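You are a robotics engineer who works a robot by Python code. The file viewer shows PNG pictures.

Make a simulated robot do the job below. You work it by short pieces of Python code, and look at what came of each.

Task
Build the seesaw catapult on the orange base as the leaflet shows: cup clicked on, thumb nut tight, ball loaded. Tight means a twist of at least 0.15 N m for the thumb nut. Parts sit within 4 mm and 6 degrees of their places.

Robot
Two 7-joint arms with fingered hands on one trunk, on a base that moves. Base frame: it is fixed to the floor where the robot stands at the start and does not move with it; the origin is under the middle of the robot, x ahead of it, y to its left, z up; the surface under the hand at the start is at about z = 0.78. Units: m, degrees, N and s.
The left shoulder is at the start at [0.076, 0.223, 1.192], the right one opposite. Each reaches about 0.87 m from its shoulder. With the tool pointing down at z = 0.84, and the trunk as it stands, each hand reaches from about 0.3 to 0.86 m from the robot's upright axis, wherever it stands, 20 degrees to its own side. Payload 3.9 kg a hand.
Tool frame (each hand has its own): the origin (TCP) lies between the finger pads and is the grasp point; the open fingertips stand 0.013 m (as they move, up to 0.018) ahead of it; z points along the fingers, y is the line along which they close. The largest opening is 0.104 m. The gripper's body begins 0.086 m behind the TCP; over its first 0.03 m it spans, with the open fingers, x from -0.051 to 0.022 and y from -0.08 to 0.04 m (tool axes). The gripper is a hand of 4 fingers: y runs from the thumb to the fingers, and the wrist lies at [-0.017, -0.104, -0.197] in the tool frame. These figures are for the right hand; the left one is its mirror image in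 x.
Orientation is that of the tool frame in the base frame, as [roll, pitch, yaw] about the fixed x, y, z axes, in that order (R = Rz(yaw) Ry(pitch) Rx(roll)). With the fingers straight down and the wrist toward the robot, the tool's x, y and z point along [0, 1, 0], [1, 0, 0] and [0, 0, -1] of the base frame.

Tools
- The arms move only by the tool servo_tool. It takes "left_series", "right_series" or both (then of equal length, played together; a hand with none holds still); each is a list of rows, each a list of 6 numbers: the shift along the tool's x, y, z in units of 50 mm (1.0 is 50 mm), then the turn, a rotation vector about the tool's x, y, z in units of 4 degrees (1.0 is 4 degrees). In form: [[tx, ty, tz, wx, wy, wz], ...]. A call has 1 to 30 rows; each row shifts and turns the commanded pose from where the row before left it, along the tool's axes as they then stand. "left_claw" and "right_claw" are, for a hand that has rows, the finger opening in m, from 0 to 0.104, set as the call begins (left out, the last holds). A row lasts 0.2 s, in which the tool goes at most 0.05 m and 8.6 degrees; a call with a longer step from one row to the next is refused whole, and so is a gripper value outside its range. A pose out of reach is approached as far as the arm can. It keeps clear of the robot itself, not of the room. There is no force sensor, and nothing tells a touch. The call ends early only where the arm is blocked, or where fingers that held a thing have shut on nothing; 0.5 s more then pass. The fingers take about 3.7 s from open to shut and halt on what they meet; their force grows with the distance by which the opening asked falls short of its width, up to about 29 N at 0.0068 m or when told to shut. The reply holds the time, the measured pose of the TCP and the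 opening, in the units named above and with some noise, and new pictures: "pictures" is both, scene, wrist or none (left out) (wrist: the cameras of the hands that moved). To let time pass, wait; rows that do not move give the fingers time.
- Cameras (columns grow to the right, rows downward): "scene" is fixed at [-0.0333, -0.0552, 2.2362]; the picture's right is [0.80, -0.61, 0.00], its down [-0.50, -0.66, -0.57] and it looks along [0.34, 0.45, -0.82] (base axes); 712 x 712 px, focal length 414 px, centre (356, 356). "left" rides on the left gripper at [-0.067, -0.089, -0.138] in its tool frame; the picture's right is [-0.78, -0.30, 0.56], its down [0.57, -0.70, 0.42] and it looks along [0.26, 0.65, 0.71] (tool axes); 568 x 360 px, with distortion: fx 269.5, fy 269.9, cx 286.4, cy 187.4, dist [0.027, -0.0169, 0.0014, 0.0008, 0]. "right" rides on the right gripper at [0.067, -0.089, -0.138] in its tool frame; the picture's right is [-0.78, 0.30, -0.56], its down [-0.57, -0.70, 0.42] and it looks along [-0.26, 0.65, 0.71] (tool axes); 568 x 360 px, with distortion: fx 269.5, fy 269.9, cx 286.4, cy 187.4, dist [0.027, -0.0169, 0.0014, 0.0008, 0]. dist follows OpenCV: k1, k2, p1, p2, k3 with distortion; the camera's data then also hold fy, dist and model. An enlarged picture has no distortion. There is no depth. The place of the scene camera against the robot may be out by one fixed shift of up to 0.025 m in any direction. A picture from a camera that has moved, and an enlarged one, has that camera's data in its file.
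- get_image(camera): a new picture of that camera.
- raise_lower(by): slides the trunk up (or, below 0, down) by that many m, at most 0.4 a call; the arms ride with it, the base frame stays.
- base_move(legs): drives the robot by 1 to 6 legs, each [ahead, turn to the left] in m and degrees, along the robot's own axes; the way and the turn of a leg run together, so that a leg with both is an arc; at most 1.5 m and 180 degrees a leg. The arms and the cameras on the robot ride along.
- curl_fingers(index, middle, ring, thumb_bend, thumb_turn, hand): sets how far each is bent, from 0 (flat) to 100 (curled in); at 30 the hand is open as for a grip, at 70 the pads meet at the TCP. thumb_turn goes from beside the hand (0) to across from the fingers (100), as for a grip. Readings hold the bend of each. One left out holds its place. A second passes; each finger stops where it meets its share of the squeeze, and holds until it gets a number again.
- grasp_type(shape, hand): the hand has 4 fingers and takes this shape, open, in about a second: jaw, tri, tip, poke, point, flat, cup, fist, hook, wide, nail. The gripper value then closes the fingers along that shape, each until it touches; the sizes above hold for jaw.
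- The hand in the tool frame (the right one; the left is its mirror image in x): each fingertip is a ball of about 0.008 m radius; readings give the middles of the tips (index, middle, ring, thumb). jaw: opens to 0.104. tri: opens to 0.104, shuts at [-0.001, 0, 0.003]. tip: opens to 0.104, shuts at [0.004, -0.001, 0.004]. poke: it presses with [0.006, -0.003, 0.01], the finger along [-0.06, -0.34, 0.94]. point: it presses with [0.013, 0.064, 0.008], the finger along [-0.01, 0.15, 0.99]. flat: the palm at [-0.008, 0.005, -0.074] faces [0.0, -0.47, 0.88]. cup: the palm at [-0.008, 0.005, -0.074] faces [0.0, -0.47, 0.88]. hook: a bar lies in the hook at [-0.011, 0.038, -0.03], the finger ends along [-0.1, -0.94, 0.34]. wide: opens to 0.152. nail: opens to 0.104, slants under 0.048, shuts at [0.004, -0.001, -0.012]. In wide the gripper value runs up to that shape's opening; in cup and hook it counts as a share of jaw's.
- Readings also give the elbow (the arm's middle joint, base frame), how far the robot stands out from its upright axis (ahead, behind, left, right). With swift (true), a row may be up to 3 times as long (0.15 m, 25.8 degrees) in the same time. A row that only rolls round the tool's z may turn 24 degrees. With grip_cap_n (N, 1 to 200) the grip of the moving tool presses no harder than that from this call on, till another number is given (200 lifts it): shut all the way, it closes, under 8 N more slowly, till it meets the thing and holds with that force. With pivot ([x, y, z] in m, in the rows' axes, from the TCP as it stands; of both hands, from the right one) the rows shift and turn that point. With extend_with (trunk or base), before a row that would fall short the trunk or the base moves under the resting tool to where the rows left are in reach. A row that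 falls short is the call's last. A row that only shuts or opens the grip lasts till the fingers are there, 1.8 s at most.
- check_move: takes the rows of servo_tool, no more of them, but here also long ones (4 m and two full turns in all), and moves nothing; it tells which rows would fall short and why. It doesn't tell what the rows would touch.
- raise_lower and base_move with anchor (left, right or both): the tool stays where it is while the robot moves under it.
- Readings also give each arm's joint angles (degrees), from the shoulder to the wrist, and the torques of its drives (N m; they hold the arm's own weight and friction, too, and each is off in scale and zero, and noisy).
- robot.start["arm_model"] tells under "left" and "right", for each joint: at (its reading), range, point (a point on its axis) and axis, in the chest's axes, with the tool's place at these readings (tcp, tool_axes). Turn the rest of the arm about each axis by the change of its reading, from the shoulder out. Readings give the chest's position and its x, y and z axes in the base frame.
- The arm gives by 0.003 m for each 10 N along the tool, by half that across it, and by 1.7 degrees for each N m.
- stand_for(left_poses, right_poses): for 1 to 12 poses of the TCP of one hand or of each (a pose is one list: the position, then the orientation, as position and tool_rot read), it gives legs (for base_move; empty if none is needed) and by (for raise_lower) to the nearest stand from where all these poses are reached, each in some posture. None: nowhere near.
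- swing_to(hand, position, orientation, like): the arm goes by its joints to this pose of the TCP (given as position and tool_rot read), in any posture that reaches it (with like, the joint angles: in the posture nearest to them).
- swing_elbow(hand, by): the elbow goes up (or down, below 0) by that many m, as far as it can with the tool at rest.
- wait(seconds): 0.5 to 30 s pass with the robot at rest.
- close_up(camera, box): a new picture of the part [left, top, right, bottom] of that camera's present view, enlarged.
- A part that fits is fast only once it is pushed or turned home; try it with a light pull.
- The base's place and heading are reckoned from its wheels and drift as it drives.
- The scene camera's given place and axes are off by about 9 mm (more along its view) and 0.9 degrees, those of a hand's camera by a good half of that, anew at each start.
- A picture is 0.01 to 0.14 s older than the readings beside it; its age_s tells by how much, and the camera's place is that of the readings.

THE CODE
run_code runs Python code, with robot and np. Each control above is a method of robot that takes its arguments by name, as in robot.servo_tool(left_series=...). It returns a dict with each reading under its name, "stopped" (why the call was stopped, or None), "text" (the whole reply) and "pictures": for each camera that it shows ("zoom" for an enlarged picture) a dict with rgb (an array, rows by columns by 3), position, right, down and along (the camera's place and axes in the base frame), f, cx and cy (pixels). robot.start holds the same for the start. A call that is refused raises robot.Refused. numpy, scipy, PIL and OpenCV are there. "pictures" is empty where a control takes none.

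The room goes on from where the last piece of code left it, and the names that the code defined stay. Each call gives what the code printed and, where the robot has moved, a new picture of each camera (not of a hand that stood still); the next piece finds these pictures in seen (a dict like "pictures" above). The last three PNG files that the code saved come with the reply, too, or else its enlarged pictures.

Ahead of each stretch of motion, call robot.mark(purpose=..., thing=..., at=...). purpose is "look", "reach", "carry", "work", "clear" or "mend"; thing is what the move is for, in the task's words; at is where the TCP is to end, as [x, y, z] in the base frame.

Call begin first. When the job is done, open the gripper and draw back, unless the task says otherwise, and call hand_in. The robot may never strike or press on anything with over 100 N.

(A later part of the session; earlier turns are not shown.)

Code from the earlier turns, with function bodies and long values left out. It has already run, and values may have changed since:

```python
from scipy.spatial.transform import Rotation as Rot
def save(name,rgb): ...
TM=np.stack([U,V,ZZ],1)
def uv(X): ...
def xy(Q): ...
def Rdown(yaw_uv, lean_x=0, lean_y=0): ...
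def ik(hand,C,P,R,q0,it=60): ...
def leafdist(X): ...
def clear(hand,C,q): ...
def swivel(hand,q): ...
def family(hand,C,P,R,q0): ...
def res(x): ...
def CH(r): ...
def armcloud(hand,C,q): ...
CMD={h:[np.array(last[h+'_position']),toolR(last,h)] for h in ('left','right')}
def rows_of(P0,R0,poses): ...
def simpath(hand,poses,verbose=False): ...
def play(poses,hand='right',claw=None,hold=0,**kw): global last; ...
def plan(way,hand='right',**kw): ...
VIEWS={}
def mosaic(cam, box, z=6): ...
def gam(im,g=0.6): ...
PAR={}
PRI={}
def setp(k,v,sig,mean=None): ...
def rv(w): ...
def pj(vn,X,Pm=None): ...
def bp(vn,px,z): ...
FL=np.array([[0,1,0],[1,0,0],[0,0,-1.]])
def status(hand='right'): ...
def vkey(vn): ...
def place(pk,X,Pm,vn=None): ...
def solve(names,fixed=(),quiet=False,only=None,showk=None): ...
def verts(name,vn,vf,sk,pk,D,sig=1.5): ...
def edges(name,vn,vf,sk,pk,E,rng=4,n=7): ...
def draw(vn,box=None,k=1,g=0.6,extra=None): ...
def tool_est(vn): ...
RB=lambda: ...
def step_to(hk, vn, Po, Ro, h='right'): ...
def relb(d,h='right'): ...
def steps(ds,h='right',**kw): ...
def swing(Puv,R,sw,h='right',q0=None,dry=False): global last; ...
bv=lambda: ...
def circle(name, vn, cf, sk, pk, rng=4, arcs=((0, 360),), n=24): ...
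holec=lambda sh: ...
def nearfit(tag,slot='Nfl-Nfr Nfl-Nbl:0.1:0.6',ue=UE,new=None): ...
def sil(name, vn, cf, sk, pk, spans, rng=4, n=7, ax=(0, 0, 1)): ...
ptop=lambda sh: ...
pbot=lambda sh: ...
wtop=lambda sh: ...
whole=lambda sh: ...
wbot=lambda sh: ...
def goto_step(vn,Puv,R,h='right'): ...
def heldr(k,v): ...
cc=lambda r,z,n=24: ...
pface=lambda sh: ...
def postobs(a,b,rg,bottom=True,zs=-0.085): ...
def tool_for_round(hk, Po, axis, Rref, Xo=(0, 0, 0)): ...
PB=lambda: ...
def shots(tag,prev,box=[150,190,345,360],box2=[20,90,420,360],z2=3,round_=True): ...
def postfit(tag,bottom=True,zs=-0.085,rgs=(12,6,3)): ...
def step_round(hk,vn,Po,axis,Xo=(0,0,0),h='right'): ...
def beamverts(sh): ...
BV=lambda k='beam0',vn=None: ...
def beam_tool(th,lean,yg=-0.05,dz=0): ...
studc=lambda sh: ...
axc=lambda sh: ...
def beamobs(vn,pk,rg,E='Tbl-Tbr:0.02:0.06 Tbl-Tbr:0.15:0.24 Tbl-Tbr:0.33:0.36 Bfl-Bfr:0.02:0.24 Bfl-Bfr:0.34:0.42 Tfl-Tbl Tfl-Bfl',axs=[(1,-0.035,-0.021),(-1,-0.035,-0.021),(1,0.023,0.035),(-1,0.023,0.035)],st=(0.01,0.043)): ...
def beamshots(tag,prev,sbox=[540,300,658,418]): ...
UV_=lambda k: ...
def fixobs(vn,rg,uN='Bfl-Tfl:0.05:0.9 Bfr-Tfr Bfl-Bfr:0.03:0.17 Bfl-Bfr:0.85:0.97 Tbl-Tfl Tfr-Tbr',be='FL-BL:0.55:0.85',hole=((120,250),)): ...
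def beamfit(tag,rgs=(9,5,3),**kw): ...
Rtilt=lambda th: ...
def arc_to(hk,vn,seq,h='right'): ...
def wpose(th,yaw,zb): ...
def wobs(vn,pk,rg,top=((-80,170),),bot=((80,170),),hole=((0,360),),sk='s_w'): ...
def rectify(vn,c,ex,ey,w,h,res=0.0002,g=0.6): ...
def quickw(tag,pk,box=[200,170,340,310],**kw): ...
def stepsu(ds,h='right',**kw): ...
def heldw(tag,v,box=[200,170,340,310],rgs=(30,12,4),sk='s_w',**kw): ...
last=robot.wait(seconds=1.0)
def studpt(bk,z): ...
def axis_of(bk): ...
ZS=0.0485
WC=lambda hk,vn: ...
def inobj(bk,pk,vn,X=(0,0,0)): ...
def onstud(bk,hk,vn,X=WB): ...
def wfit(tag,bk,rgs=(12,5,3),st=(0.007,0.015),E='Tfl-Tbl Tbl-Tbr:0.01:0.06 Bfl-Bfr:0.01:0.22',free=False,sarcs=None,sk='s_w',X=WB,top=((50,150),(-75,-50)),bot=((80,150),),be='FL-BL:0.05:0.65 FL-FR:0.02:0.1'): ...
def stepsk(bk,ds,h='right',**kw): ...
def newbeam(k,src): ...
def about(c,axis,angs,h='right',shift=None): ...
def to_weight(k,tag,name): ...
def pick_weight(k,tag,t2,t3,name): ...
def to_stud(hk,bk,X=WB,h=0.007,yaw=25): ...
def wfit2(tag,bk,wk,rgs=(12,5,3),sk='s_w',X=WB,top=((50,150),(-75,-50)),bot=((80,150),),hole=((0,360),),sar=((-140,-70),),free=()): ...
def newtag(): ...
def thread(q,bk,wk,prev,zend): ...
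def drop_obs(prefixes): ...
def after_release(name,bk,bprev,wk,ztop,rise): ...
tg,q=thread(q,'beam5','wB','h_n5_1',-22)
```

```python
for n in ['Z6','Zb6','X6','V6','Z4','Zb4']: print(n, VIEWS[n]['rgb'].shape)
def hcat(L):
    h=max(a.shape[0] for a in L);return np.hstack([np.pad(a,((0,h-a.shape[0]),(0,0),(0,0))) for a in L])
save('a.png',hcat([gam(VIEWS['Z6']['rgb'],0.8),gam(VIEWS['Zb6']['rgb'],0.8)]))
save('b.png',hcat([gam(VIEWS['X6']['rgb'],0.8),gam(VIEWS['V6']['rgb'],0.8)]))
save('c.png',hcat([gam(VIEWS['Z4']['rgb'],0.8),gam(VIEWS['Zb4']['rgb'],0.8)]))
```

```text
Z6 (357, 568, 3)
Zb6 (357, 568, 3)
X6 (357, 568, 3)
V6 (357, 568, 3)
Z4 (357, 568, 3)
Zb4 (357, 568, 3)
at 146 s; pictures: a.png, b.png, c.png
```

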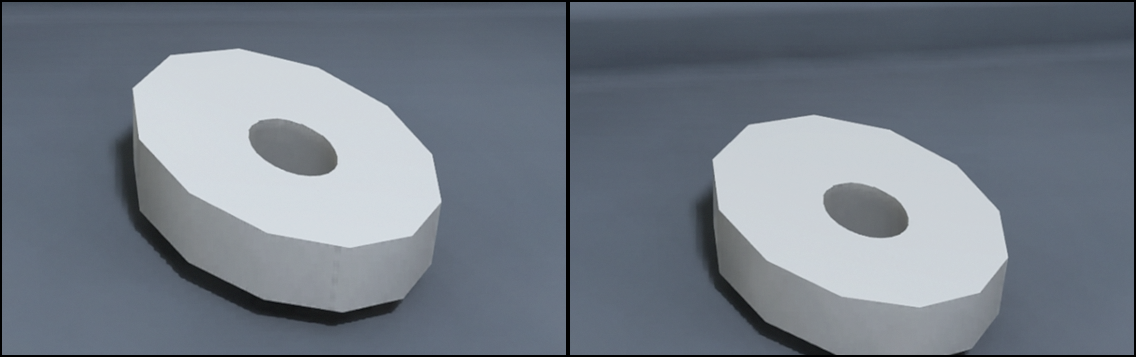

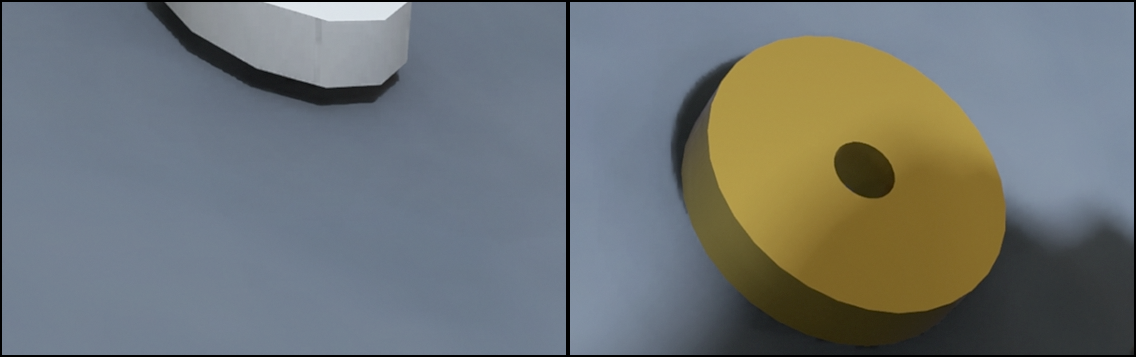

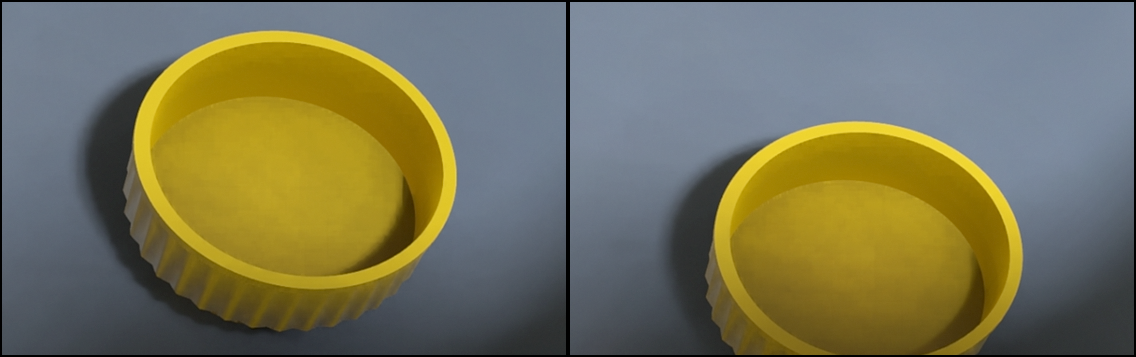

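```python
def nutverts(sh):
    V={}
    for i in range(12):
        a_=np.radians(30*i);V['T%d'%i]=(sh[0]*np.cos(a_),sh[0]*np.sin(a_),0);V['B%d'%i]=(sh[0]*np.cos(a_),sh[0]*np.sin(a_),-sh[2])
    return V
T1=[(239,48),(170,55),(133,88),(139,139),(189,192),(265,233),(349,248),(414,235),(441,201),(433,155),(389,107),(319,68)]
B1={3:(139,210),4:(188,262),5:(262,298),6:(343,312),7:(403,299),8:(432,263)}
T2=[(814,115),(748,125),(713,160),(718,208),(766,259),(839,296),(920,307),(981,293),(1007,258),(999,211),(957,165),(890,129)]
Q=np.array([bp('Z6',p,0.7918) for p in T1]);c0=Q.mean(0);a0=np.arctan2(*(Q[0]-c0)[1::-1]);print(c0,np.degrees(a0),np.linalg.norm(Q-c0,axis=1))
setp('s_n',[0.015,0.004,0.010],[.003,.002,.003]);setp('nut',np.r_[c0,0,0,a0],[.02,.02,.001,.002,.002,.5])
verts('nv_Z6','Z6',nutverts,'s_n','nut',{**{'T%d'%i:p for i,p in enumerate(T1)},**{'B%d'%i:p for i,p in B1.items()}})
verts('nv_Zb6','Zb6',nutverts,'s_n','nut',{'T%d'%i:(p[0]-568,p[1]) for i,p in enumerate(T2)})
solve(['nv_Z6','nv_Zb6'],only=['s_n','nut',vkey('Zb6')])
circle('nh_Z6','Z6',whole,'s_n','nut',8);solve(['nv_Z6','nv_Zb6','nh_Z6'],only=['s_n','nut',vkey('Zb6')])
save('a.png',draw('Z6',k=1.5,g=0.8))
ex=place('nut',np.array(list(nutverts(PAR['s_n']).values())),PAR)
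L=[]
for vn in ['K2','M1']:
    p=pj(vn,PAR['nut'][None,:3])[0].astype(int);print(p,VIEWS[vn]['cam'])
    L.append(draw(vn,[max(p[0]-50,0),max(p[1]-50,0),p[0]+50,p[1]+50],5,g=0.8,extra=ex))
save('b.png',hcat(L))
```

```text
[0.7248 1.3063 0.7918] 82.93357497645759 [0.0155 0.0155 0.0155 0.0155 0.0155 0.0157 0.0155 0.0155 0.0155 0.0156
 0.0155 0.0155]
  nut [ 0.7248  1.3063  0.7917 -0.0007  0.0005  1.4437] +- [0.6 1.  1.  1.8 1.9 2.4]
  s_n [0.0155 0.004  0.0104] +- [0.1 2.  0.1]
  v_r135.9 [-0.0009  0.0002 -0.0002  0.0002  0.0008  0.0007] +- [0.4 0.5 0.5 1.3 1.4 1.3]
  med res {'nv_Z6': 0.51, 'nv_Zb6': 0.66}
  nut [ 0.7248  1.3063  0.7918 -0.0008  0.0005  1.4439] +- [0.6 1.  1.  1.8 1.9 2.4]
  s_n [0.0155 0.0044 0.0104] +- [0.1 0.  0.1]
  v_r135.9 [-0.0009  0.0002 -0.0002  0.0002  0.0008  0.0008] +- [0.4 0.5 0.5 1.3 1.4 1.3]
  med res {'nv_Z6': 0.52, 'nv_Zb6': 0.65, 'nh_Z6': 0.17}
[192 149] scene
[245 212] right
at 146 s; pictures: a.png, b.png
```

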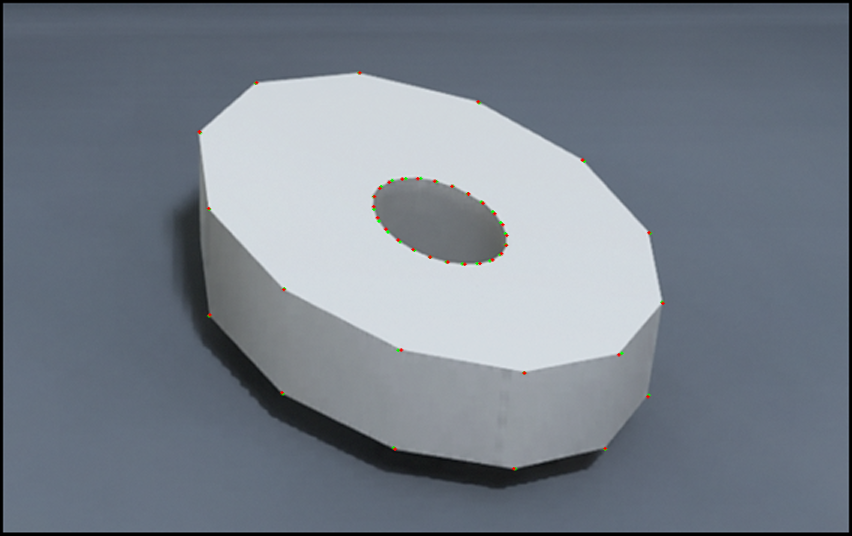

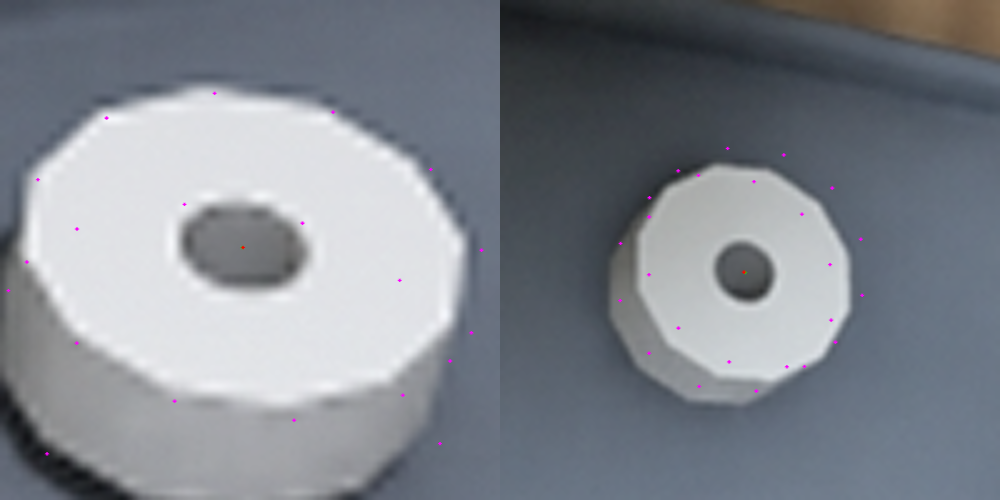

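```python
def topE(idx): return ' '.join('T%d-T%d'%(i%12,(i+1)%12) for i in idx)
def botE(idx): return ' '.join('B%d-B%d'%(i%12,(i+1)%12) for i in idx)
PRI['nut'][1][2]=0.01
print([ (k,PAR[k]) for k in PAR if k.startswith('p_') and 'nut' in k.lower()])
for rg in (5,3,2):
    edges('ne_K2','K2',nutverts,'s_n','nut',topE(range(-4,3)),rg,n=3);edges('ne_M1','M1',nutverts,'s_n','nut',topE(range(-4,3)),rg,n=3)
    circle('nh_K2','K2',whole,'s_n','nut',rg,n=12);circle('nh_M1','M1',whole,'s_n','nut',min(rg,3),n=12)
    solve(['nv_Z6','nv_Zb6','nh_Z6','ne_K2','ne_M1','nh_K2','nh_M1'],only=['s_n','nut',vkey('Zb6'),vkey('Z6'),vkey('M1')],quiet=rg>2)
ex=place('nut',np.array(list(nutverts(PAR['s_n']).values())),PAR)
L=[]
for vn in ['K2','M1']:
    p=pj(vn,PAR['nut'][None,:3])[0].astype(int)
    L.append(draw(vn,[max(p[0]-90,0),max(p[1]-90,0),p[0]+90,p[1]+90],3,g=0.8,extra=ex))
save('b.png',hcat(L));save('a.png',gam(VIEWS['K2']['rgb'],0.7));save('c.png',gam(VIEWS['M1']['rgb'],0.7))
```

```text
[('p_nut', array([0.7209, 1.3007, 0.7986]))]
  nut [ 0.7215  1.302   0.7974 -0.0007  0.0003  1.4442] +- [0.5 0.9 0.9 1.8 1.9 2.6]
  s_n [0.0151 0.0043 0.0101] +- [0.1 0.  0.1]
  v_r131.6 [-0.0002  0.0004  0.0003  0.0008  0.0003  0.0004] +- [0.4 0.5 0.5 1.3 1.3 1.3]
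  v_r135.9 [-0.0013  0.0006 -0.      0.0007  0.0009  0.0012] +- [0.4 0.5 0.5 1.3 1.4 1.3]
  v_rM [-0.0002  0.0003  0.      0.0006  0.0005  0.0004] +- [0.6 0.6 0.7 1.2 1.1 1.4]
  med res {'nv_Z6': 0.55, 'nv_Zb6': 0.66, 'nh_Z6': 0.26, 'ne_K2': 0.11, 'ne_M1': 0.06, 'nh_K2': 0.2, 'nh_M1': 0.41}
at 146 s; pictures: b.png, a.png, c.png
```

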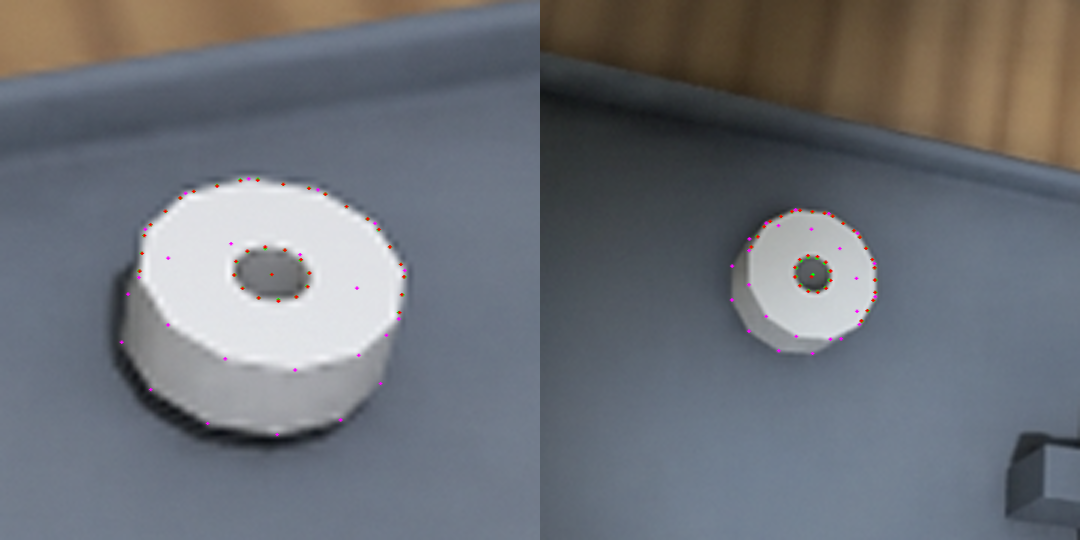

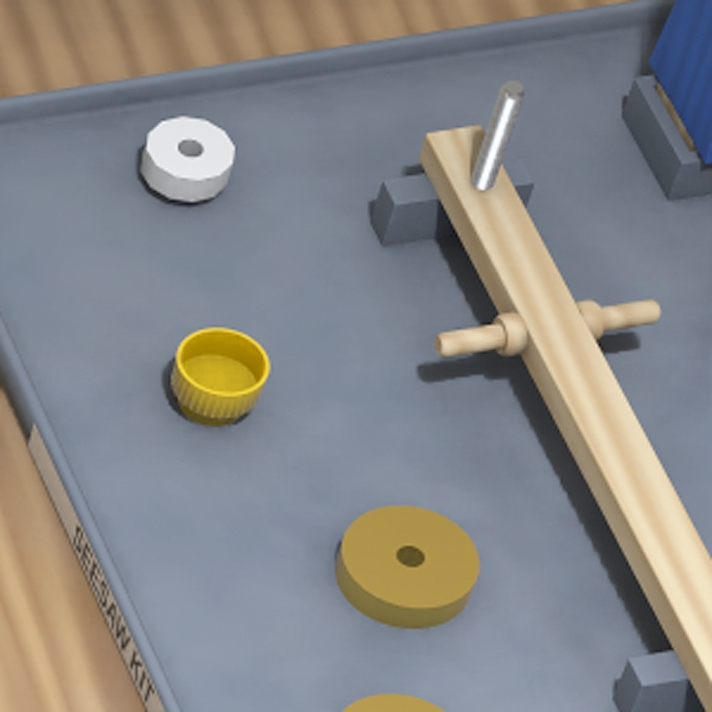

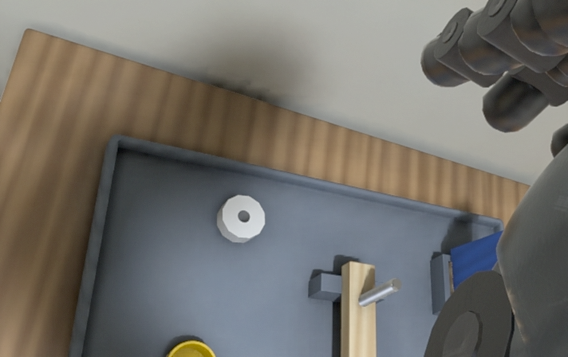

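```python
p=robot.close_up(camera='scene',box=[505,345,560,400])['pictures']['zoom']['rgb'];save('a.png',np.ascontiguousarray(np.rot90(gam(p,0.8))))
p=robot.close_up(camera='scene',box=[488,342,528,382])['pictures']['zoom']['rgb'];save('b.png',np.ascontiguousarray(np.rot90(gam(p,0.9))))
print([(k,VIEWS[k]['cam'],VIEWS[k]['rgb'].shape) for k in ['a1','a2','a3','A0','B0','K1','F0','BH0','BR0','M4','M2','M3']])
import glob;print([f for f in glob.glob('*.png') if 'zoom' not in f and '_scene' not in f and '_right' not in f])
```

```text
[('a1', 'right', (504, 662, 3)), ('a2', 'right', (357, 1078, 3)), ('a3', 'right', (357, 567, 3)), ('A0', 'scene', (712, 712, 3)), ('B0', 'scene', (712, 712, 3)), ('K1', 'scene', (712, 712, 3)), ('F0', 'scene', (712, 712, 3)), ('BH0', 'scene', (712, 712, 3)), ('BR0', 'scene', (712, 712, 3)), ('M4', 'scene', (712, 712, 3)), ('M2', 'right', (357, 568, 3)), ('M3', 'left', (357, 568, 3))]
['leaf.png', 'a.png', 'c.png', 'b.png']
at 146 s; pictures: a.png, b.png
```

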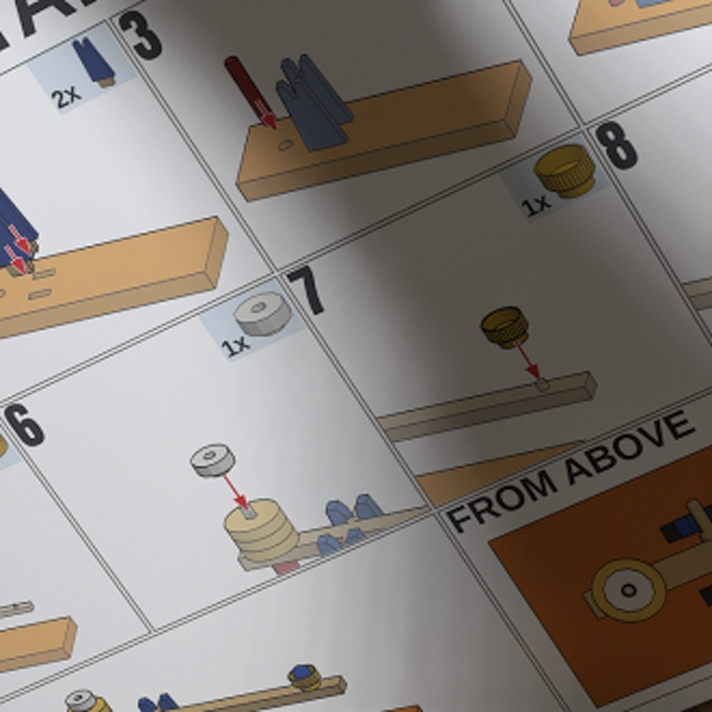

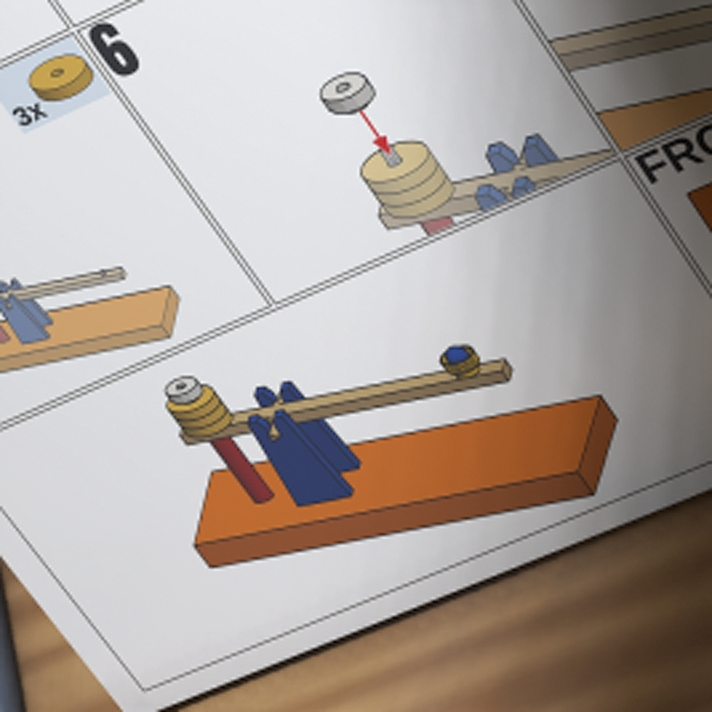

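```python
Pn=studpt('beam6',0.0362+0.017);print(Pn)
def sweep(C,P,yaw0,sw,yaws,q0=None,h='right',pr=True):
    F=[q for q in family(h,C,xy(P),Rdown(yaw0),last[h+'_joint angles'] if q0 is None else q0) if q[5]<0]
    q=min(F,key=lambda q:abs(swivel(h,q)-sw));out=[]
    for y in yaws:
        q,e=ik(h,C,xy(P),Rdown(y),q);X=armcloud(h,C,q)
        if pr and y%30==0: print('  ',y,np.round(q),round(swivel(h,q)),'e%.3f'%e,np.round(clear(h,C,q)[:2],3),'%.3f'%leafdist(X).min(),'%.3f'%(1.19-uv(X)[:,0].max()))
    return q
for dz in (0,0.035):
  C=CH(last);C=(C[0]+[0,0,dz],C[1])
  for sw in (45,70,100):
    print('dz',dz,'sw',sw);sweep(C,Pn,30,sw,range(30,151,5));sweep(C,Pn,30,sw,range(25,-151,-5))
```

```text
[1.0652 0.6923 0.9458]
dz 0 sw 45
   30 [-20.  35.  44.  68.  51. -46. -20.] 43 e0.000 [0.066 0.075] 0.100 0.143
   60 [-14.  48.  44.  47.  79. -60. -67.] 48 e0.000 [0.074 0.071] 0.137 0.111
   90 [   5.   63.   30.   10.   89.  -77. -108.] -125 e0.032 [0.087 0.075] 0.153 0.081
   120 [   9.   65.   19.   10.   88.  -92. -128.] -117 e0.069 [0.091 0.065] 0.162 0.071
   150 [  16.   65.   -0.   10.   86. -101. -150.] -104 e0.091 [0.069 0.06 ] 0.177 0.067
   0 [-13.  25.  47.  73.  14. -49.  21.] 27 e0.000 [0.063 0.08 ] 0.068 0.162
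   -30 [ -2.  22.  52.  67. -14. -58.  54.] 12 e0.000 [0.051 0.085] 0.055 0.160
   -60 [  8.  26.  54.  53. -29. -71.  83.] 2 e0.000 [0.057 0.088] 0.061 0.140
   -90 [ 21.  40.  55.  25. -32. -80. 111.] -16 e0.000 [0.092 0.035] 0.096 0.096
   -120 [ 21.  67. -57.  31.  90. -86. 151.] 122 e0.029 [0.113 0.024] 0.141 0.066
   -150 [ 17.  68. -39.  31.  90. -98. 172.] 108 e0.068 [0.084 0.042] 0.171 0.056
dz 0 sw 70
   30 [-28.  44.  31.  69.  61. -37. -11.] 65 e0.000 [0.066 0.075] 0.100 0.143
   60 [-18.  52.  34.  47.  91. -54. -66.] 66 e0.000 [0.074 0.071] 0.137 0.111
   90 [   5.   63.   30.   10.   89.  -77. -108.] -125 e0.032 [0.087 0.075] 0.153 0.081
   120 [   9.   65.   19.   10.   88.  -92. -128.] -117 e0.069 [0.091 0.065] 0.162 0.071
   150 [  16.   65.   -0.   10.   86. -101. -150.] -104 e0.091 [0.069 0.06 ] 0.177 0.067
   0 [-22.  32.  35.  73.  20. -45.  35.] 45 e0.000 [0.048 0.08 ] 0.057 0.162
   -30 [-11.  28.  39.  69.  -5. -60.  64.] 29 e0.000 [0.042 0.085] 0.052 0.160
   -60 [  1.  30.  41.  55. -16. -74.  89.] 18 e0.000 [0.056 0.088] 0.060 0.140
   -90 [ 17.  41.  42.  28. -18. -82. 113.] -3 e0.000 [0.09  0.035] 0.095 0.095
   -120 [ 21.  67. -57.  31.  90. -86. 151.] 122 e0.029 [0.113 0.024] 0.141 0.066
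   -150 [ 17.  68. -39.  31.  90. -98. 172.] 108 e0.068 [0.084 0.042] 0.171 0.056
dz 0 sw 100
   30 [-36.  59.  11.  70.  75. -22.   1.] 97 e0.000 [0.066 0.075] 0.086 0.143
   60 [-21.  58.  22.  46. 105. -49. -67.] 86 e0.000 [0.074 0.071] 0.136 0.111
   90 [   5.   63.   30.   10.   89.  -77. -108.] -125 e0.032 [0.087 0.075] 0.153 0.081
   120 [   9.   65.   19.   10.   88.  -92. -128.] -117 e0.069 [0.091 0.065] 0.162 0.071
   150 [  16.   65.   -0.   10.   86. -101. -150.] -104 e0.091 [0.069 0.06 ] 0.177 0.067
   0 [-31.  44.  20.  74.  25. -38.  52.] 69 e0.000 [0.033 0.08 ] 0.044 0.162
   -30 [-20.  38.  24.  70.   7. -59.  78.] 52 e0.000 [0.031 0.085] 0.043 0.160
   -60 [ -7.  38.  25.  59.   1. -77.  99.] 39 e0.000 [0.056 0.088] 0.063 0.140
   -90 [ 11.  44.  25.  32.   1. -85. 118.] 17 e0.000 [0.089 0.035] 0.094 0.093
   -120 [ 21.  67. -57.  31.  90. -86. 151.] 122 e0.029 [0.113 0.024] 0.141 0.066
   -150 [ 17.  68. -39.  31.  90. -98. 172.] 108 e0.068 [0.084 0.042] 0.171 0.056
dz 0.035 sw 45
   30 [-16.  35.  43.  60.  53. -42. -25.] 41 e0.000 [0.066 0.075] 0.109 0.143
   60 [ -3.  53.  42.  24.  81. -58. -81.] 24 e0.000 [0.074 0.071] 0.132 0.109
   90 [ -8.  55.  34.  31.  92. -73. -99.] 61 e0.047 [0.079 0.101] 0.142 0.107
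   120 [  -7.   59.   25.   31.   93.  -88. -119.] 69 e0.083 [0.078 0.089] 0.155 0.095
   150 [  -0.   63.    6.   31.   93.  -98. -141.] 82 e0.105 [0.057 0.076] 0.172 0.079
   0 [-10.  25.  48.  65.  12. -43.  19.] 23 e0.000 [0.065 0.08 ] 0.072 0.162
   -30 [  1.  22.  55.  58. -19. -52.  55.] 8 e0.000 [0.051 0.085] 0.059 0.160
   -60 [ 11.  27.  57.  43. -33. -64.  86.] -3 e0.000 [0.064 0.088] 0.069 0.140
   -90 [ 18.  55. -39.  19.  59. -72. 127.] 10 e0.000 [0.098 0.036] 0.107 0.092
   -120 [ 19.  65. -59.  31.  90. -83. 153.] 124 e0.044 [0.099 0.038] 0.138 0.080
   -150 [ 16.  66. -40.  31.  91. -95. 172.] 110 e0.082 [0.072 0.054] 0.166 0.069
dz 0.035 sw 70
   30 [-26.  48.  21.  61.  69. -29. -13.] 74 e0.000 [0.066 0.075] 0.103 0.143
   60 [ -5.  56.  28.  24.  96. -55. -80.] 80 e0.000 [0.074 0.071] 0.132 0.109
   90 [ -8.  55.  34.  31.  92. -73. -99.] 61 e0.047 [0.079 0.101] 0.142 0.107
   120 [  -7.   59.   25.   31.   93.  -88. -119.] 69 e0.083 [0.078 0.089] 0.155 0.095
   150 [  -0.   63.    6.   31.   93.  -98. -141.] 82 e0.105 [0.057 0.076] 0.172 0.079
   0 [-21.  35.  29.  66.  20. -38.  39.] 50 e0.000 [0.044 0.08 ] 0.054 0.162
   -30 [-10.  29.  35.  61.  -5. -54.  69.] 32 e0.000 [0.038 0.085] 0.049 0.160
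   -60 [  2.  32.  37.  46. -14. -68.  94.] 19 e0.000 [0.061 0.088] 0.067 0.140
   -90 [ 18.  55. -40.  19.  59. -72. 127.] 11 e0.000 [0.098 0.036] 0.107 0.092
   -120 [ 19.  65. -59.  31.  90. -83. 153.] 124 e0.044 [0.099 0.038] 0.138 0.080
   -150 [ 16.  66. -40.  31.  91. -95. 172.] 110 e0.082 [0.072 0.054] 0.166 0.069
dz 0.035 sw 100
   30 [-30.  57.   7.  62.  80. -20.  -7.] 96 e0.000 [0.066 0.075] 0.095 0.143
   60 [ -5.  57.  22.  23. 103. -54. -82.] 117 e0.000 [0.074 0.071] 0.132 0.108
   90 [ -8.  55.  34.  31.  92. -73. -99.] 61 e0.047 [0.079 0.101] 0.142 0.107
   120 [  -7.   59.   25.   31.   93.  -88. -119.] 69 e0.083 [0.078 0.089] 0.155 0.095
   150 [  -0.   63.    6.   31.   93.  -98. -141.] 82 e0.105 [0.057 0.076] 0.172 0.079
   0 [-25.  42.  18.  66.  23. -34.  50.] 65 e0.000 [0.034 0.08 ] 0.045 0.162
   -30 [-15.  36.  24.  62.   3. -54.  77.] 46 e0.000 [0.031 0.085] 0.044 0.160
   -60 [ -2.  36.  26.  48.  -4. -70.  99.] 32 e0.000 [0.056 0.088] 0.067 0.140
   -90 [ 18.  55. -41.  19.  60. -72. 128.] 12 e0.000 [0.098 0.036] 0.107 0.092
   -120 [ 19.  65. -59.  31.  90. -83. 153.] 124 e0.044 [0.099 0.038] 0.138 0.080
   -150 [ 16.  66. -40.  31.  91. -95. 172.] 110 e0.082 [0.072 0.054] 0.166 0.069
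at 146 s; pictures: none, as the robot has not moved
```

```python
Nt=PAR['nut'][:3];Rn=Rdown(37.7,-0.8)
C0=CH(last)
for dz in (-0.07,-0.09,-0.11):
    C=(C0[0]+[0,0,dz],C0[1])
    for yw in (37.7,67.7):
        F=[q for q in family('right',C,xy(Nt+[0,0,0.002]),Rdown(yw,-0.8),[30,20,0,50,0,-30,0]) if q[5]<0]
        print(dz,yw,len(F))
        for sw in (30,60,90):
            if F:
                q_=min(F,key=lambda q:abs(swivel('right',q)-sw));print('   ',np.round(q_),round(swivel('right',q_)),np.round(clear('right',C,q_),3))
pq=plan([((1.05,0.80,1.02),Rdown(22)),((0.95,1.02,0.99),Rdown(28)),((0.85,1.15,0.96),Rn),(Nt+[0,0,0.12],Rn)],blend=0.04);simpath('right',pq,True)
swing(Nt+[0,0,0.12],Rn,45,q0=[30,20,0,50,0,-30,0],dry=True)
```

```text
-0.07 37.7 34
    [ 34.  14. -43.  38.  -5. -45.  83.] 31 [0.249 0.418 0.071]
    [ 40.  23. -69.  42.  12. -45.  95.] 60 [0.235 0.418 0.071]
    [ 50.  28. -96.  46.  28. -42. 109.] 90 [0.242 0.418 0.071]
-0.07 67.7 37
    [ 29.  18. -35.  45.  10. -31.  38.] 31 [0.216 0.415 0.067]
    [ 35.  28. -61.  47.  18. -27.  58.] 59 [0.203 0.415 0.067]
    [ 48.  34. -94.  49.  20. -20.  89.] 93 [0.211 0.415 0.067]
-0.09 37.7 35
    [ 32.  16. -41.  46.  -5. -50.  80.] 33 [0.228 0.418 0.071]
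    [ 39.  26. -67.  50.  12. -50.  94.] 62 [0.212 0.418 0.071]
    [ 51.  32. -93.  54.  26. -46. 108.] 91 [0.221 0.418 0.071]
-0.09 67.7 38
    [ 28.  20. -34.  52.  11. -35.  37.] 33 [0.2   0.415 0.067]
    [ 34.  31. -59.  55.  18. -31.  58.] 61 [0.184 0.415 0.067]
    [ 45.  37. -84.  56.  21. -25.  79.] 87 [0.189 0.415 0.067]
-0.11 37.7 27
    [ 29.  14. -32.  51.  -9. -53.  73.] 26 [0.22  0.418 0.071]
    [ 39.  29. -65.  56.  12. -53.  92.] 63 [0.192 0.418 0.071]
    [ 51.  35. -91.  60.  26. -49. 107.] 90 [0.203 0.418 0.071]
-0.11 67.7 37
    [ 26.  22. -33.  58.  12. -39.  37.] 35 [0.184 0.415 0.067]
    [ 34.  34. -58.  61.  19. -35.  57.] 62 [0.167 0.415 0.067]
    [ 45.  41. -83.  62.  22. -29.  78.] 87 [0.173 0.415 0.067]
[1.064 0.711 0.985] [-44.  66.  10.  78.  66. -20.  24.] 104 [0.092 0.075 0.662 0.1  ]
[1.059 0.743 0.997] [-43.  64.  12.  83.  53. -25.  36.] 97 [0.091 0.081 0.626 0.1  ]
[1.052 0.783 1.012] [-40.  62.  13.  88.  43. -32.  45.] 90 [0.096 0.089 0.581 0.105]
[1.039 0.824 1.016] [-37.  61.  12.  91.  36. -38.  50.] 85 [0.095 0.102 0.539 0.104]
[1.021 0.863 1.011] [-32.  59.   8.  93.  31. -41.  54.] 81 [0.089 0.12  0.501 0.096]
[1.003 0.903 1.006] [-27.  58.   4.  95.  27. -45.  56.] 77 [0.085 0.138 0.464 0.092]
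[0.985 0.943 1.   ] [-22.  56.   0.  95.  23. -48.  59.] 72 [0.084 0.156 0.426 0.093]
[0.967 0.983 0.995] [-16.  54.  -4.  94.  20. -51.  60.] 68 [0.096 0.174 0.388 0.101]
[0.946 1.021 0.989] [-10.  52.  -9.  93.  17. -53.  62.] 64 [0.115 0.194 0.353 0.119]
[0.922 1.057 0.982] [ -6.  49. -13.  92.  14. -54.  62.] 60 [0.138 0.218 0.317 0.142]
[0.895 1.091 0.974] [ -2.  46. -17.  91.  11. -55.  63.] 57 [0.16  0.245 0.283 0.164]
[0.869 1.125 0.966] [  3.  43. -21.  88.   8. -56.  63.] 53 [0.175 0.271 0.248 0.179]
[0.842 1.159 0.957] [  7.  39. -24.  85.   5. -56.  64.] 49 [0.18  0.298 0.214 0.189]
[0.814 1.192 0.948] [ 12.  35. -28.  80.   2. -57.  66.] 45 [0.188 0.325 0.181 0.196]
[0.786 1.225 0.939] [ 17.  30. -30.  74.  -1. -58.  69.] 41 [0.204 0.353 0.148 0.211]
[0.759 1.258 0.93 ] [ 22.  25. -33.  67.  -3. -57.  72.] 37 [0.227 0.381 0.115 0.233]
[0.738 1.283 0.923] [ 26.  21. -35.  60.  -4. -56.  74.] 34 [0.246 0.402 0.09  0.253]
[0.725 1.298 0.919] [ 29.  19. -36.  56.  -5. -56.  75.] 33 [0.26  0.414 0.076 0.267]
[0.722 1.302 0.917] [ 30.  18. -37.  54.  -5. -55.  76.] 32 [0.264 0.418 0.071 0.271]
sim: n 19 min clear [0.084 0.075 0.071 0.092] err 0.0002 q [ 30.  18. -37.  54.  -5. -55.  76.] sw 32
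[ 32.  23. -48.  56.   2. -56.  82.]
  0.00 [1.0676 0.6945 0.9798] z [-0.02  0.02 -1.  ] tipsmax [1.148 0.726 0.98 ] [0.094 0.072 0.68 ]
  0.12 [1.0323 0.7299 0.9215] z [-0.13  0.03 -0.99] tipsmax [1.112 0.759 0.928] [0.043 0.102 0.64 ]
  0.25 [0.9922 0.7843 0.8705] z [-0.22  0.02 -0.97] tipsmax [1.07  0.812 0.883] [-0.01   0.138  0.581]
  0.38 [0.9493 0.8542 0.832 ] z [-0.29 -0.01 -0.96] tipsmax [1.026 0.882 0.85 ] [-0.038  0.177  0.508]
  0.50 [0.905  0.9357 0.8097] z [-0.32 -0.04 -0.95] tipsmax [0.981 0.964 0.83 ] [-0.009  0.22   0.424]
  0.62 [0.8606 1.0247 0.8059] z [-0.31 -0.07 -0.95] tipsmax [0.937 1.056 0.826] [0.078 0.264 0.335]
  0.75 [0.8161 1.1177 0.8222] z [-0.25 -0.09 -0.97] tipsmax [0.894 1.152 0.839] [0.161 0.312 0.247]
  0.88 [0.7706 1.2114 0.8592] z [-0.14 -0.07 -0.99] tipsmax [0.85  1.25  0.869] [0.202 0.362 0.158]
  1.00 [0.7215 1.302  0.9174] z [ 0.01  0.01 -1.  ] tipsmax [0.801 1.345 0.918] [0.254 0.418 0.071]
at 146 s; pictures: none, as the robot has not moved
```

```python
print(uv(np.array(last['left_position'])),sorted({round(v['read']['chest position'][2],3) for v in VIEWS.values() if 'read' in v}))
r=robot.check_move(right_series=rows_of(*CMD['right'],pq));assert 'every row is in reach' in r['text'],r['text']
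robot.mark(purpose='reach',thing='thumb nut',at=list(xy(Nt+[0,0,0.002])))
play(pq,claw=0.044);status()
def trunk(by):
    global last
    z0=last['chest position'][2];last=robot.raise_lower(by=by);print('trunk',last['stopped'],round(last['chest position'][2]-z0,4))
    for h in CMD: CMD[h][0]=CMD[h][0]+[0,0,by]
trunk(-0.085);status()
def nobs(vn,pk,rg,top=range(12),bot=(),hole=True):
    N=[pk+'o_'+vn];edges(N[0],vn,nutverts,'s_n',pk,topE(top),rg,n=3)
    if hole: N.append(pk+'i_'+vn);circle(N[-1],vn,whole,'s_n',pk,min(rg,12),n=14)
    if len(bot): N.append(pk+'b_'+vn);edges(N[-1],vn,nutverts,'s_n',pk,botE(bot),min(rg,4),n=3)
    return N
VIEWS['nA']=mosaic('right',[200,170,340,310])
ex=place('nut',np.array(list(nutverts(PAR['s_n']).values())),PAR)
save('a.png',draw('nA',g=0.8,extra=ex))
```

```text
[0.2281 1.2624 1.2918] [1.251, 1.44, 1.441, 1.442]
t 150.3 stop None uv [0.7219 1.3024 0.92  ] dev mm [0.4 0.5 2.6] deg [0.12 0.34 0.18] open 0.0433
  q [ 29.   16.9 -34.4  54.4  -6.3 -55.3  74.3] sw 30 chest z 1.4409 clear [0.265 0.416 0.071] 0.272 tq [15.98, 2.7, 2.6, 6.76, -1.09, 0.32, 0.14]
  tips [[0.0092, 0.03, 0.0044], [-0.011, 0.0301, 0.0036], [-0.0297, -0.0071, -0.0546], [-0.0007, -0.0308, 0.0025]]
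trunk None -0.0851
t 151.9 stop None uv [0.7215 1.3018 0.8343] dev mm [ 0.  -0.2  1.9] deg [0.01 0.38 0.14] open 0.0433
  q [ 29.2  17.5 -35.6  54.6  -5.4 -55.3  75. ] sw 31 chest z 1.3558 clear [0.222 0.417 0.071] 0.229 tq [16.45, 2.71, 2.84, 6.38, -1.27, 0.4, 0.21]
  tips [[0.0092, 0.03, 0.0044], [-0.011, 0.0301, 0.0036], [-0.0297, -0.0071, -0.0546], [-0.0007, -0.0308, 0.0025]]
at 152 s; pictures: scene, right, left, a.png
```

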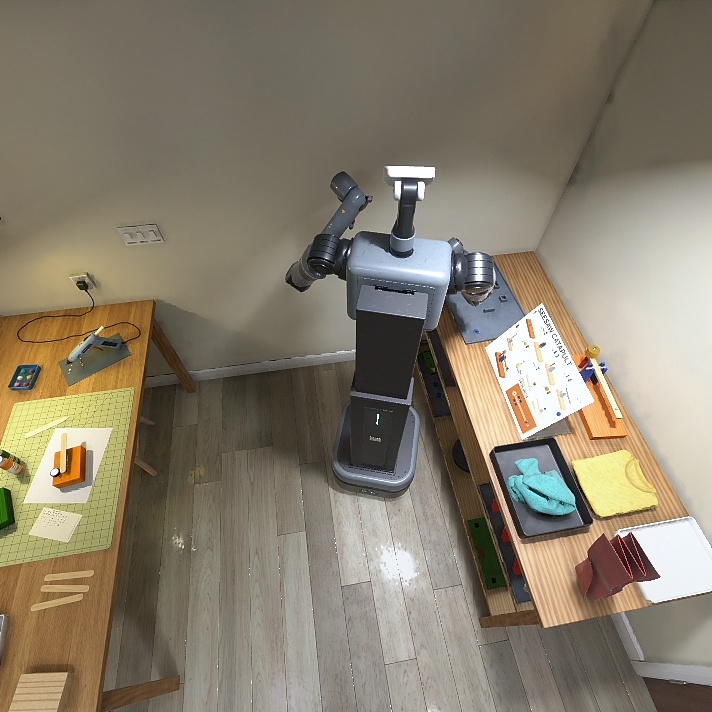

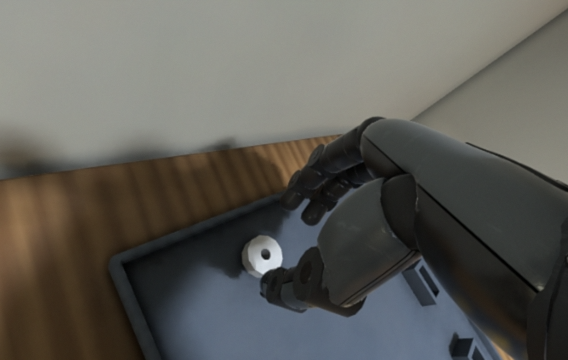

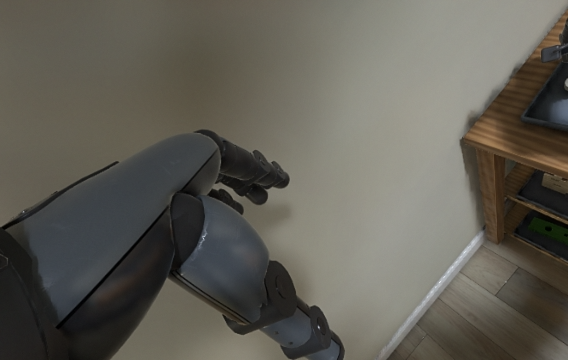

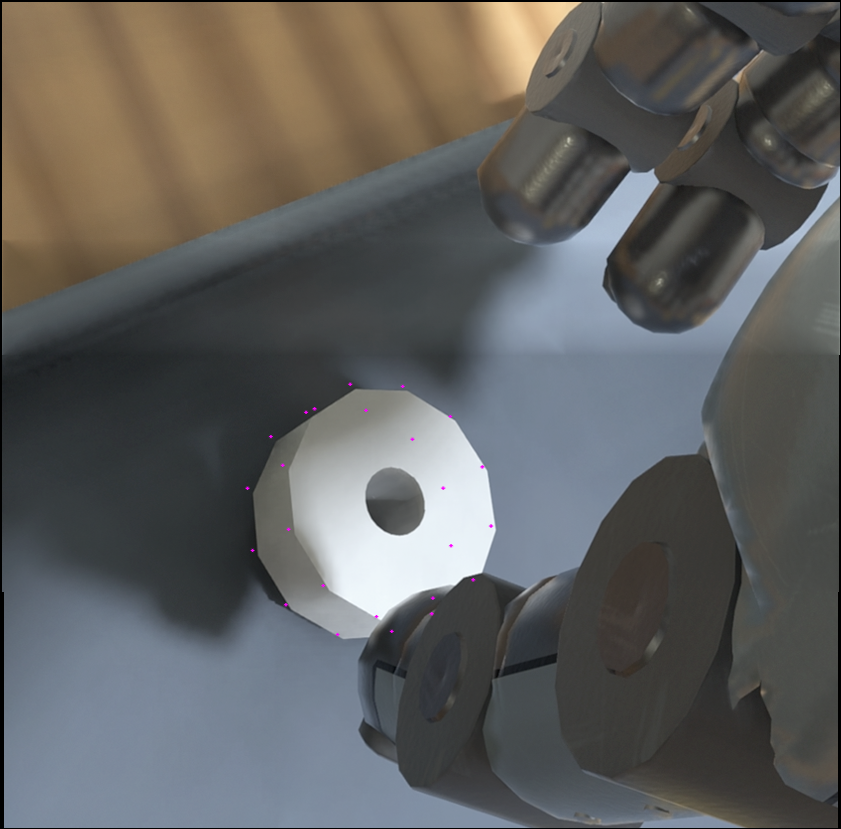

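```python
def hand_angles(vn,pk):
    # heading of each flat's normal in the hand's frame (0 = toward the fingers)
    a_=np.radians(30*np.arange(12)+15);Q=place(pk,np.c_[np.cos(a_),np.sin(a_),0*a_],PAR,vn)-place(pk,[0,0,0],PAR,vn)
    Rh=tool_est(VIEWS[vn].get('hand',vn))[1]@FL;Q=Q@Rh;return np.degrees(np.arctan2(Q[:,1],Q[:,0]))
def sel(vn,pk,arcs):
    A=hand_angles(vn,pk);return [i for i in range(12) if any((A[i]-a)%360<=(b-a) for a,b in arcs)]
for rg in (10,5,3):
    N=nobs('nA','nut',rg,top=sel('nA','nut',[(-100,140)]),bot=sel('nA','nut',[(50,130)]) if rg<8 else ())
    solve(N+['nv_Z6','nv_Zb6','nh_Z6','ne_K2','ne_M1','nh_K2','nh_M1'],only=['s_n','nut',vkey('Zb6'),vkey('Z6'),vkey('M1'),vkey('nA')],quiet=rg>3,showk=['nut','s_n',vkey('nA')])
print('tcp-obj',np.round(1000*(tool_est('nA')[0]-PAR['nut'][:3]),1))
save('b.png',draw('nA',[200,330,560,690],2,g=0.8))
setp('s_n',[0.015,0.0043,0.010],1e-5)
Rw=CMD['right'][1];Rh=TM.T@Rw@FL;Pg=PAR['nut'][:3]+Rh@np.array([0.0008,0.0008,0])+[0,0,0.001]
play(plan([goto_step('nA',Pg,Rw)],vmax=0.014,endv=0.003));status()
def tohand(pk,vn):
    t,R=tool_est(vn);Rh=R@FL;return np.r_[Rh.T@(PAR[pk][:3]-t),Rot.from_matrix(Rh.T@rv(PAR[pk][3:])).as_rotvec()]
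def heldn(tag,v,rgs=(14,6,3),top=[(40,140),(-100,-50)],bot=[(75,130)],box=[220,190,340,300],new=True):
    if new: VIEWS[tag]=mosaic('right',box);vkey(tag)
    hk='h_'+tag;setp(hk,v(tag) if callable(v) else v,[.02]*3+[.2,.2,.5])
    for rg in rgs:
        PRI[hk][1][:]=[.02,.02,.001,.003,.003,.02] if rg>10 else [.02]*3+[.1,.1,.5]
        solve(nobs(tag,hk,rg,top=sel(tag,hk,top),bot=sel(tag,hk,bot) if rg<10 else ()),only=[hk],quiet=rg>3)
    print('obj',place(hk,[0,0,0],PAR,tag));save('a.png',draw(tag,g=0.8))
heldn('nB',lambda t:tohand('nut',t))
```

```text
nut [ 0.7212  1.3015  0.7979 -0.0005  0.0003  1.4444] +- [0.3 0.6 0.6 1.8 1.8 2.5]
  s_n [0.015  0.0043 0.01  ] +- [0.1 0.  0.1]
  v_r151.9 [-0.0003  0.0003  0.      0.0001  0.0001  0.0001] +- [0.4 0.5 0.5 1.4 1.4 1.5]
  med res {'nutb_nA': 0.18, 'nv_Z6': 0.55, 'nv_Zb6': 0.66, 'nh_Z6': 0.21, 'ne_K2': 0.13, 'ne_M1': 0.06, 'nh_K2': 0.2, 'nh_M1': 0.42}
tcp-obj [-0.   0.6 36.4]
t 152.9 stop None uv [0.7209 1.3024 0.7974] dev mm [-0.8 -0.   0.4] deg [0.1  0.31 0.15] open 0.0433
  q [ 31.9  14.3 -37.6  42.9  -7.2 -48.   78.9] sw 29 chest z 1.3558 clear [0.236 0.417 0.071] 0.244 tq [15.67, 2.92, 1.8, 6.7, -1.14, 0.18, 0.21]
  tips [[0.0092, 0.03, 0.0044], [-0.011, 0.0301, 0.0036], [-0.0297, -0.0071, -0.0546], [-0.0007, -0.0308, 0.0025]]
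  h_nB [ 0.0001 -0.0012 -0.0008  0.0031  0.0202  0.7912] +- [ 0.4  0.2  0.5  7.9 22.  19.9]
  med res {'h_nBo_nB': 0.05, 'h_nBi_nB': 0.19, 'h_nBb_nB': 0.05}
obj [[0.7216 1.3015 0.7967]]
at 153 s; pictures: scene, right, b.png, a.png
```

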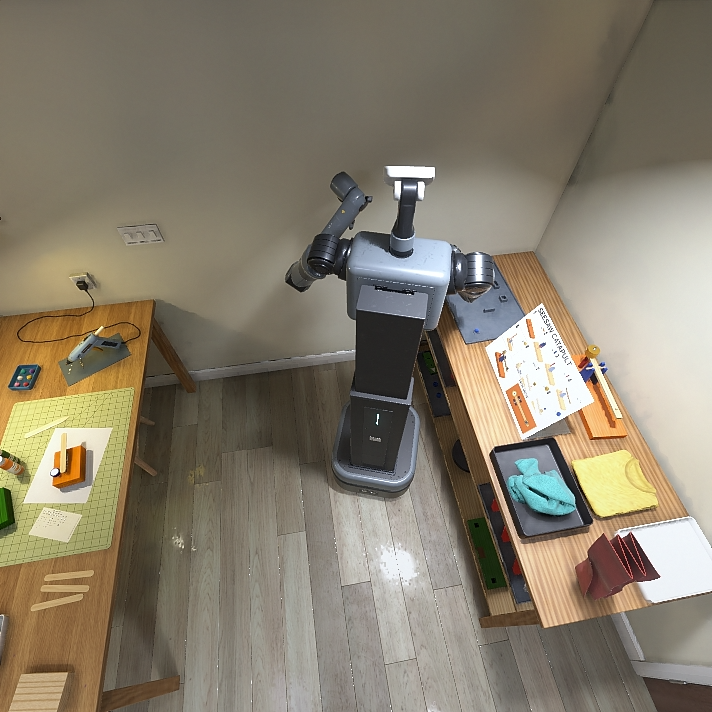

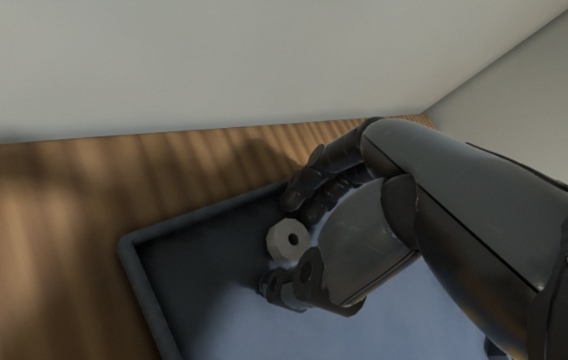

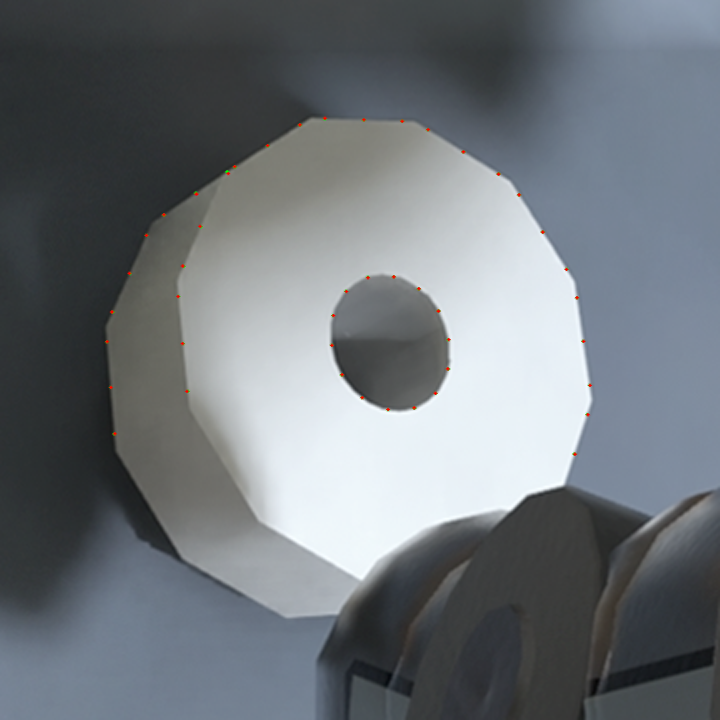

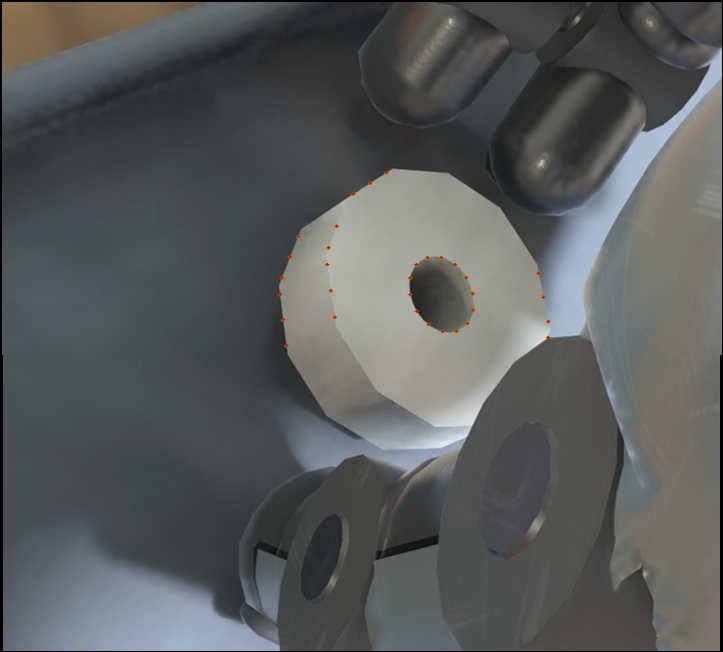

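```python
play([],claw=0.0,hold=1,grip_cap_n=15);status()
heldn('nC',PAR['h_nB']+[-0.001,0,0,0,0,0],rgs=(20,6,3))
assert np.linalg.norm(PAR['h_nC'][3:5])<0.09
robot.mark(purpose='carry',thing='thumb nut',at=list(xy(studpt('beam6',ZS+0.017))))
trunk(0.085);status()
heldn('nD',PAR['h_nC'],rgs=(8,6,3))
```

```text
t 154.6 stop None uv [0.7208 1.3021 0.7974] dev mm [-0.9 -0.4  0.4] deg [0.1  0.31 0.17] open 0.0219
  q [ 31.9  14.3 -37.6  42.9  -7.2 -48.1  78.9] sw 29 chest z 1.3558 clear [0.236 0.417 0.071] 0.244 tq [16.26, 2.49, 2.35, 6.26, -1.1, 0.25, 0.15]
  tips [[0.0078, 0.0192, 0.0042], [-0.0112, 0.0183, 0.0037], [-0.03, -0.0071, -0.0598], [-0.0001, -0.0192, 0.0023]]
  h_nC [ 0.0011 -0.0011  0.0003  0.0097  0.0356  0.7691] +- [ 0.4  0.3  0.6  8.6 27.  23.6]
  med res {'h_nCo_nC': 0.16, 'h_nCi_nC': 0.19, 'h_nCb_nC': 0.07}
obj [[0.7223 1.3019 0.7977]]
trunk None 0.0867
t 156.2 stop None uv [0.7205 1.3031 0.8833] dev mm [-1.2  0.6  1.3] deg [0.15 0.34 0.09] open 0.0212
  q [ 32.1  14.3 -38.   42.7  -7.  -47.9  79.1] sw 29 chest z 1.4425 clear [0.278 0.418 0.07 ] 0.285 tq [15.8, 3.41, 2.55, 6.56, -1.01, 0.13, 0.13]
  tips [[0.0078, 0.0192, 0.0042], [-0.0112, 0.0183, 0.0037], [-0.0298, -0.0053, -0.0645], [-0.0001, -0.0192, 0.0023]]
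  h_nD [ 0.0014 -0.0011 -0.0002 -0.0149  0.0457  0.7799] +- [ 0.4  0.3  0.6  8.1 22.5 21.2]
  med res {'h_nDo_nD': 0.06, 'h_nDi_nD': 0.21, 'h_nDb_nD': 0.06}
obj [[0.7223 1.303  0.8831]]
at 156 s; pictures: scene, right, left, a.png
```

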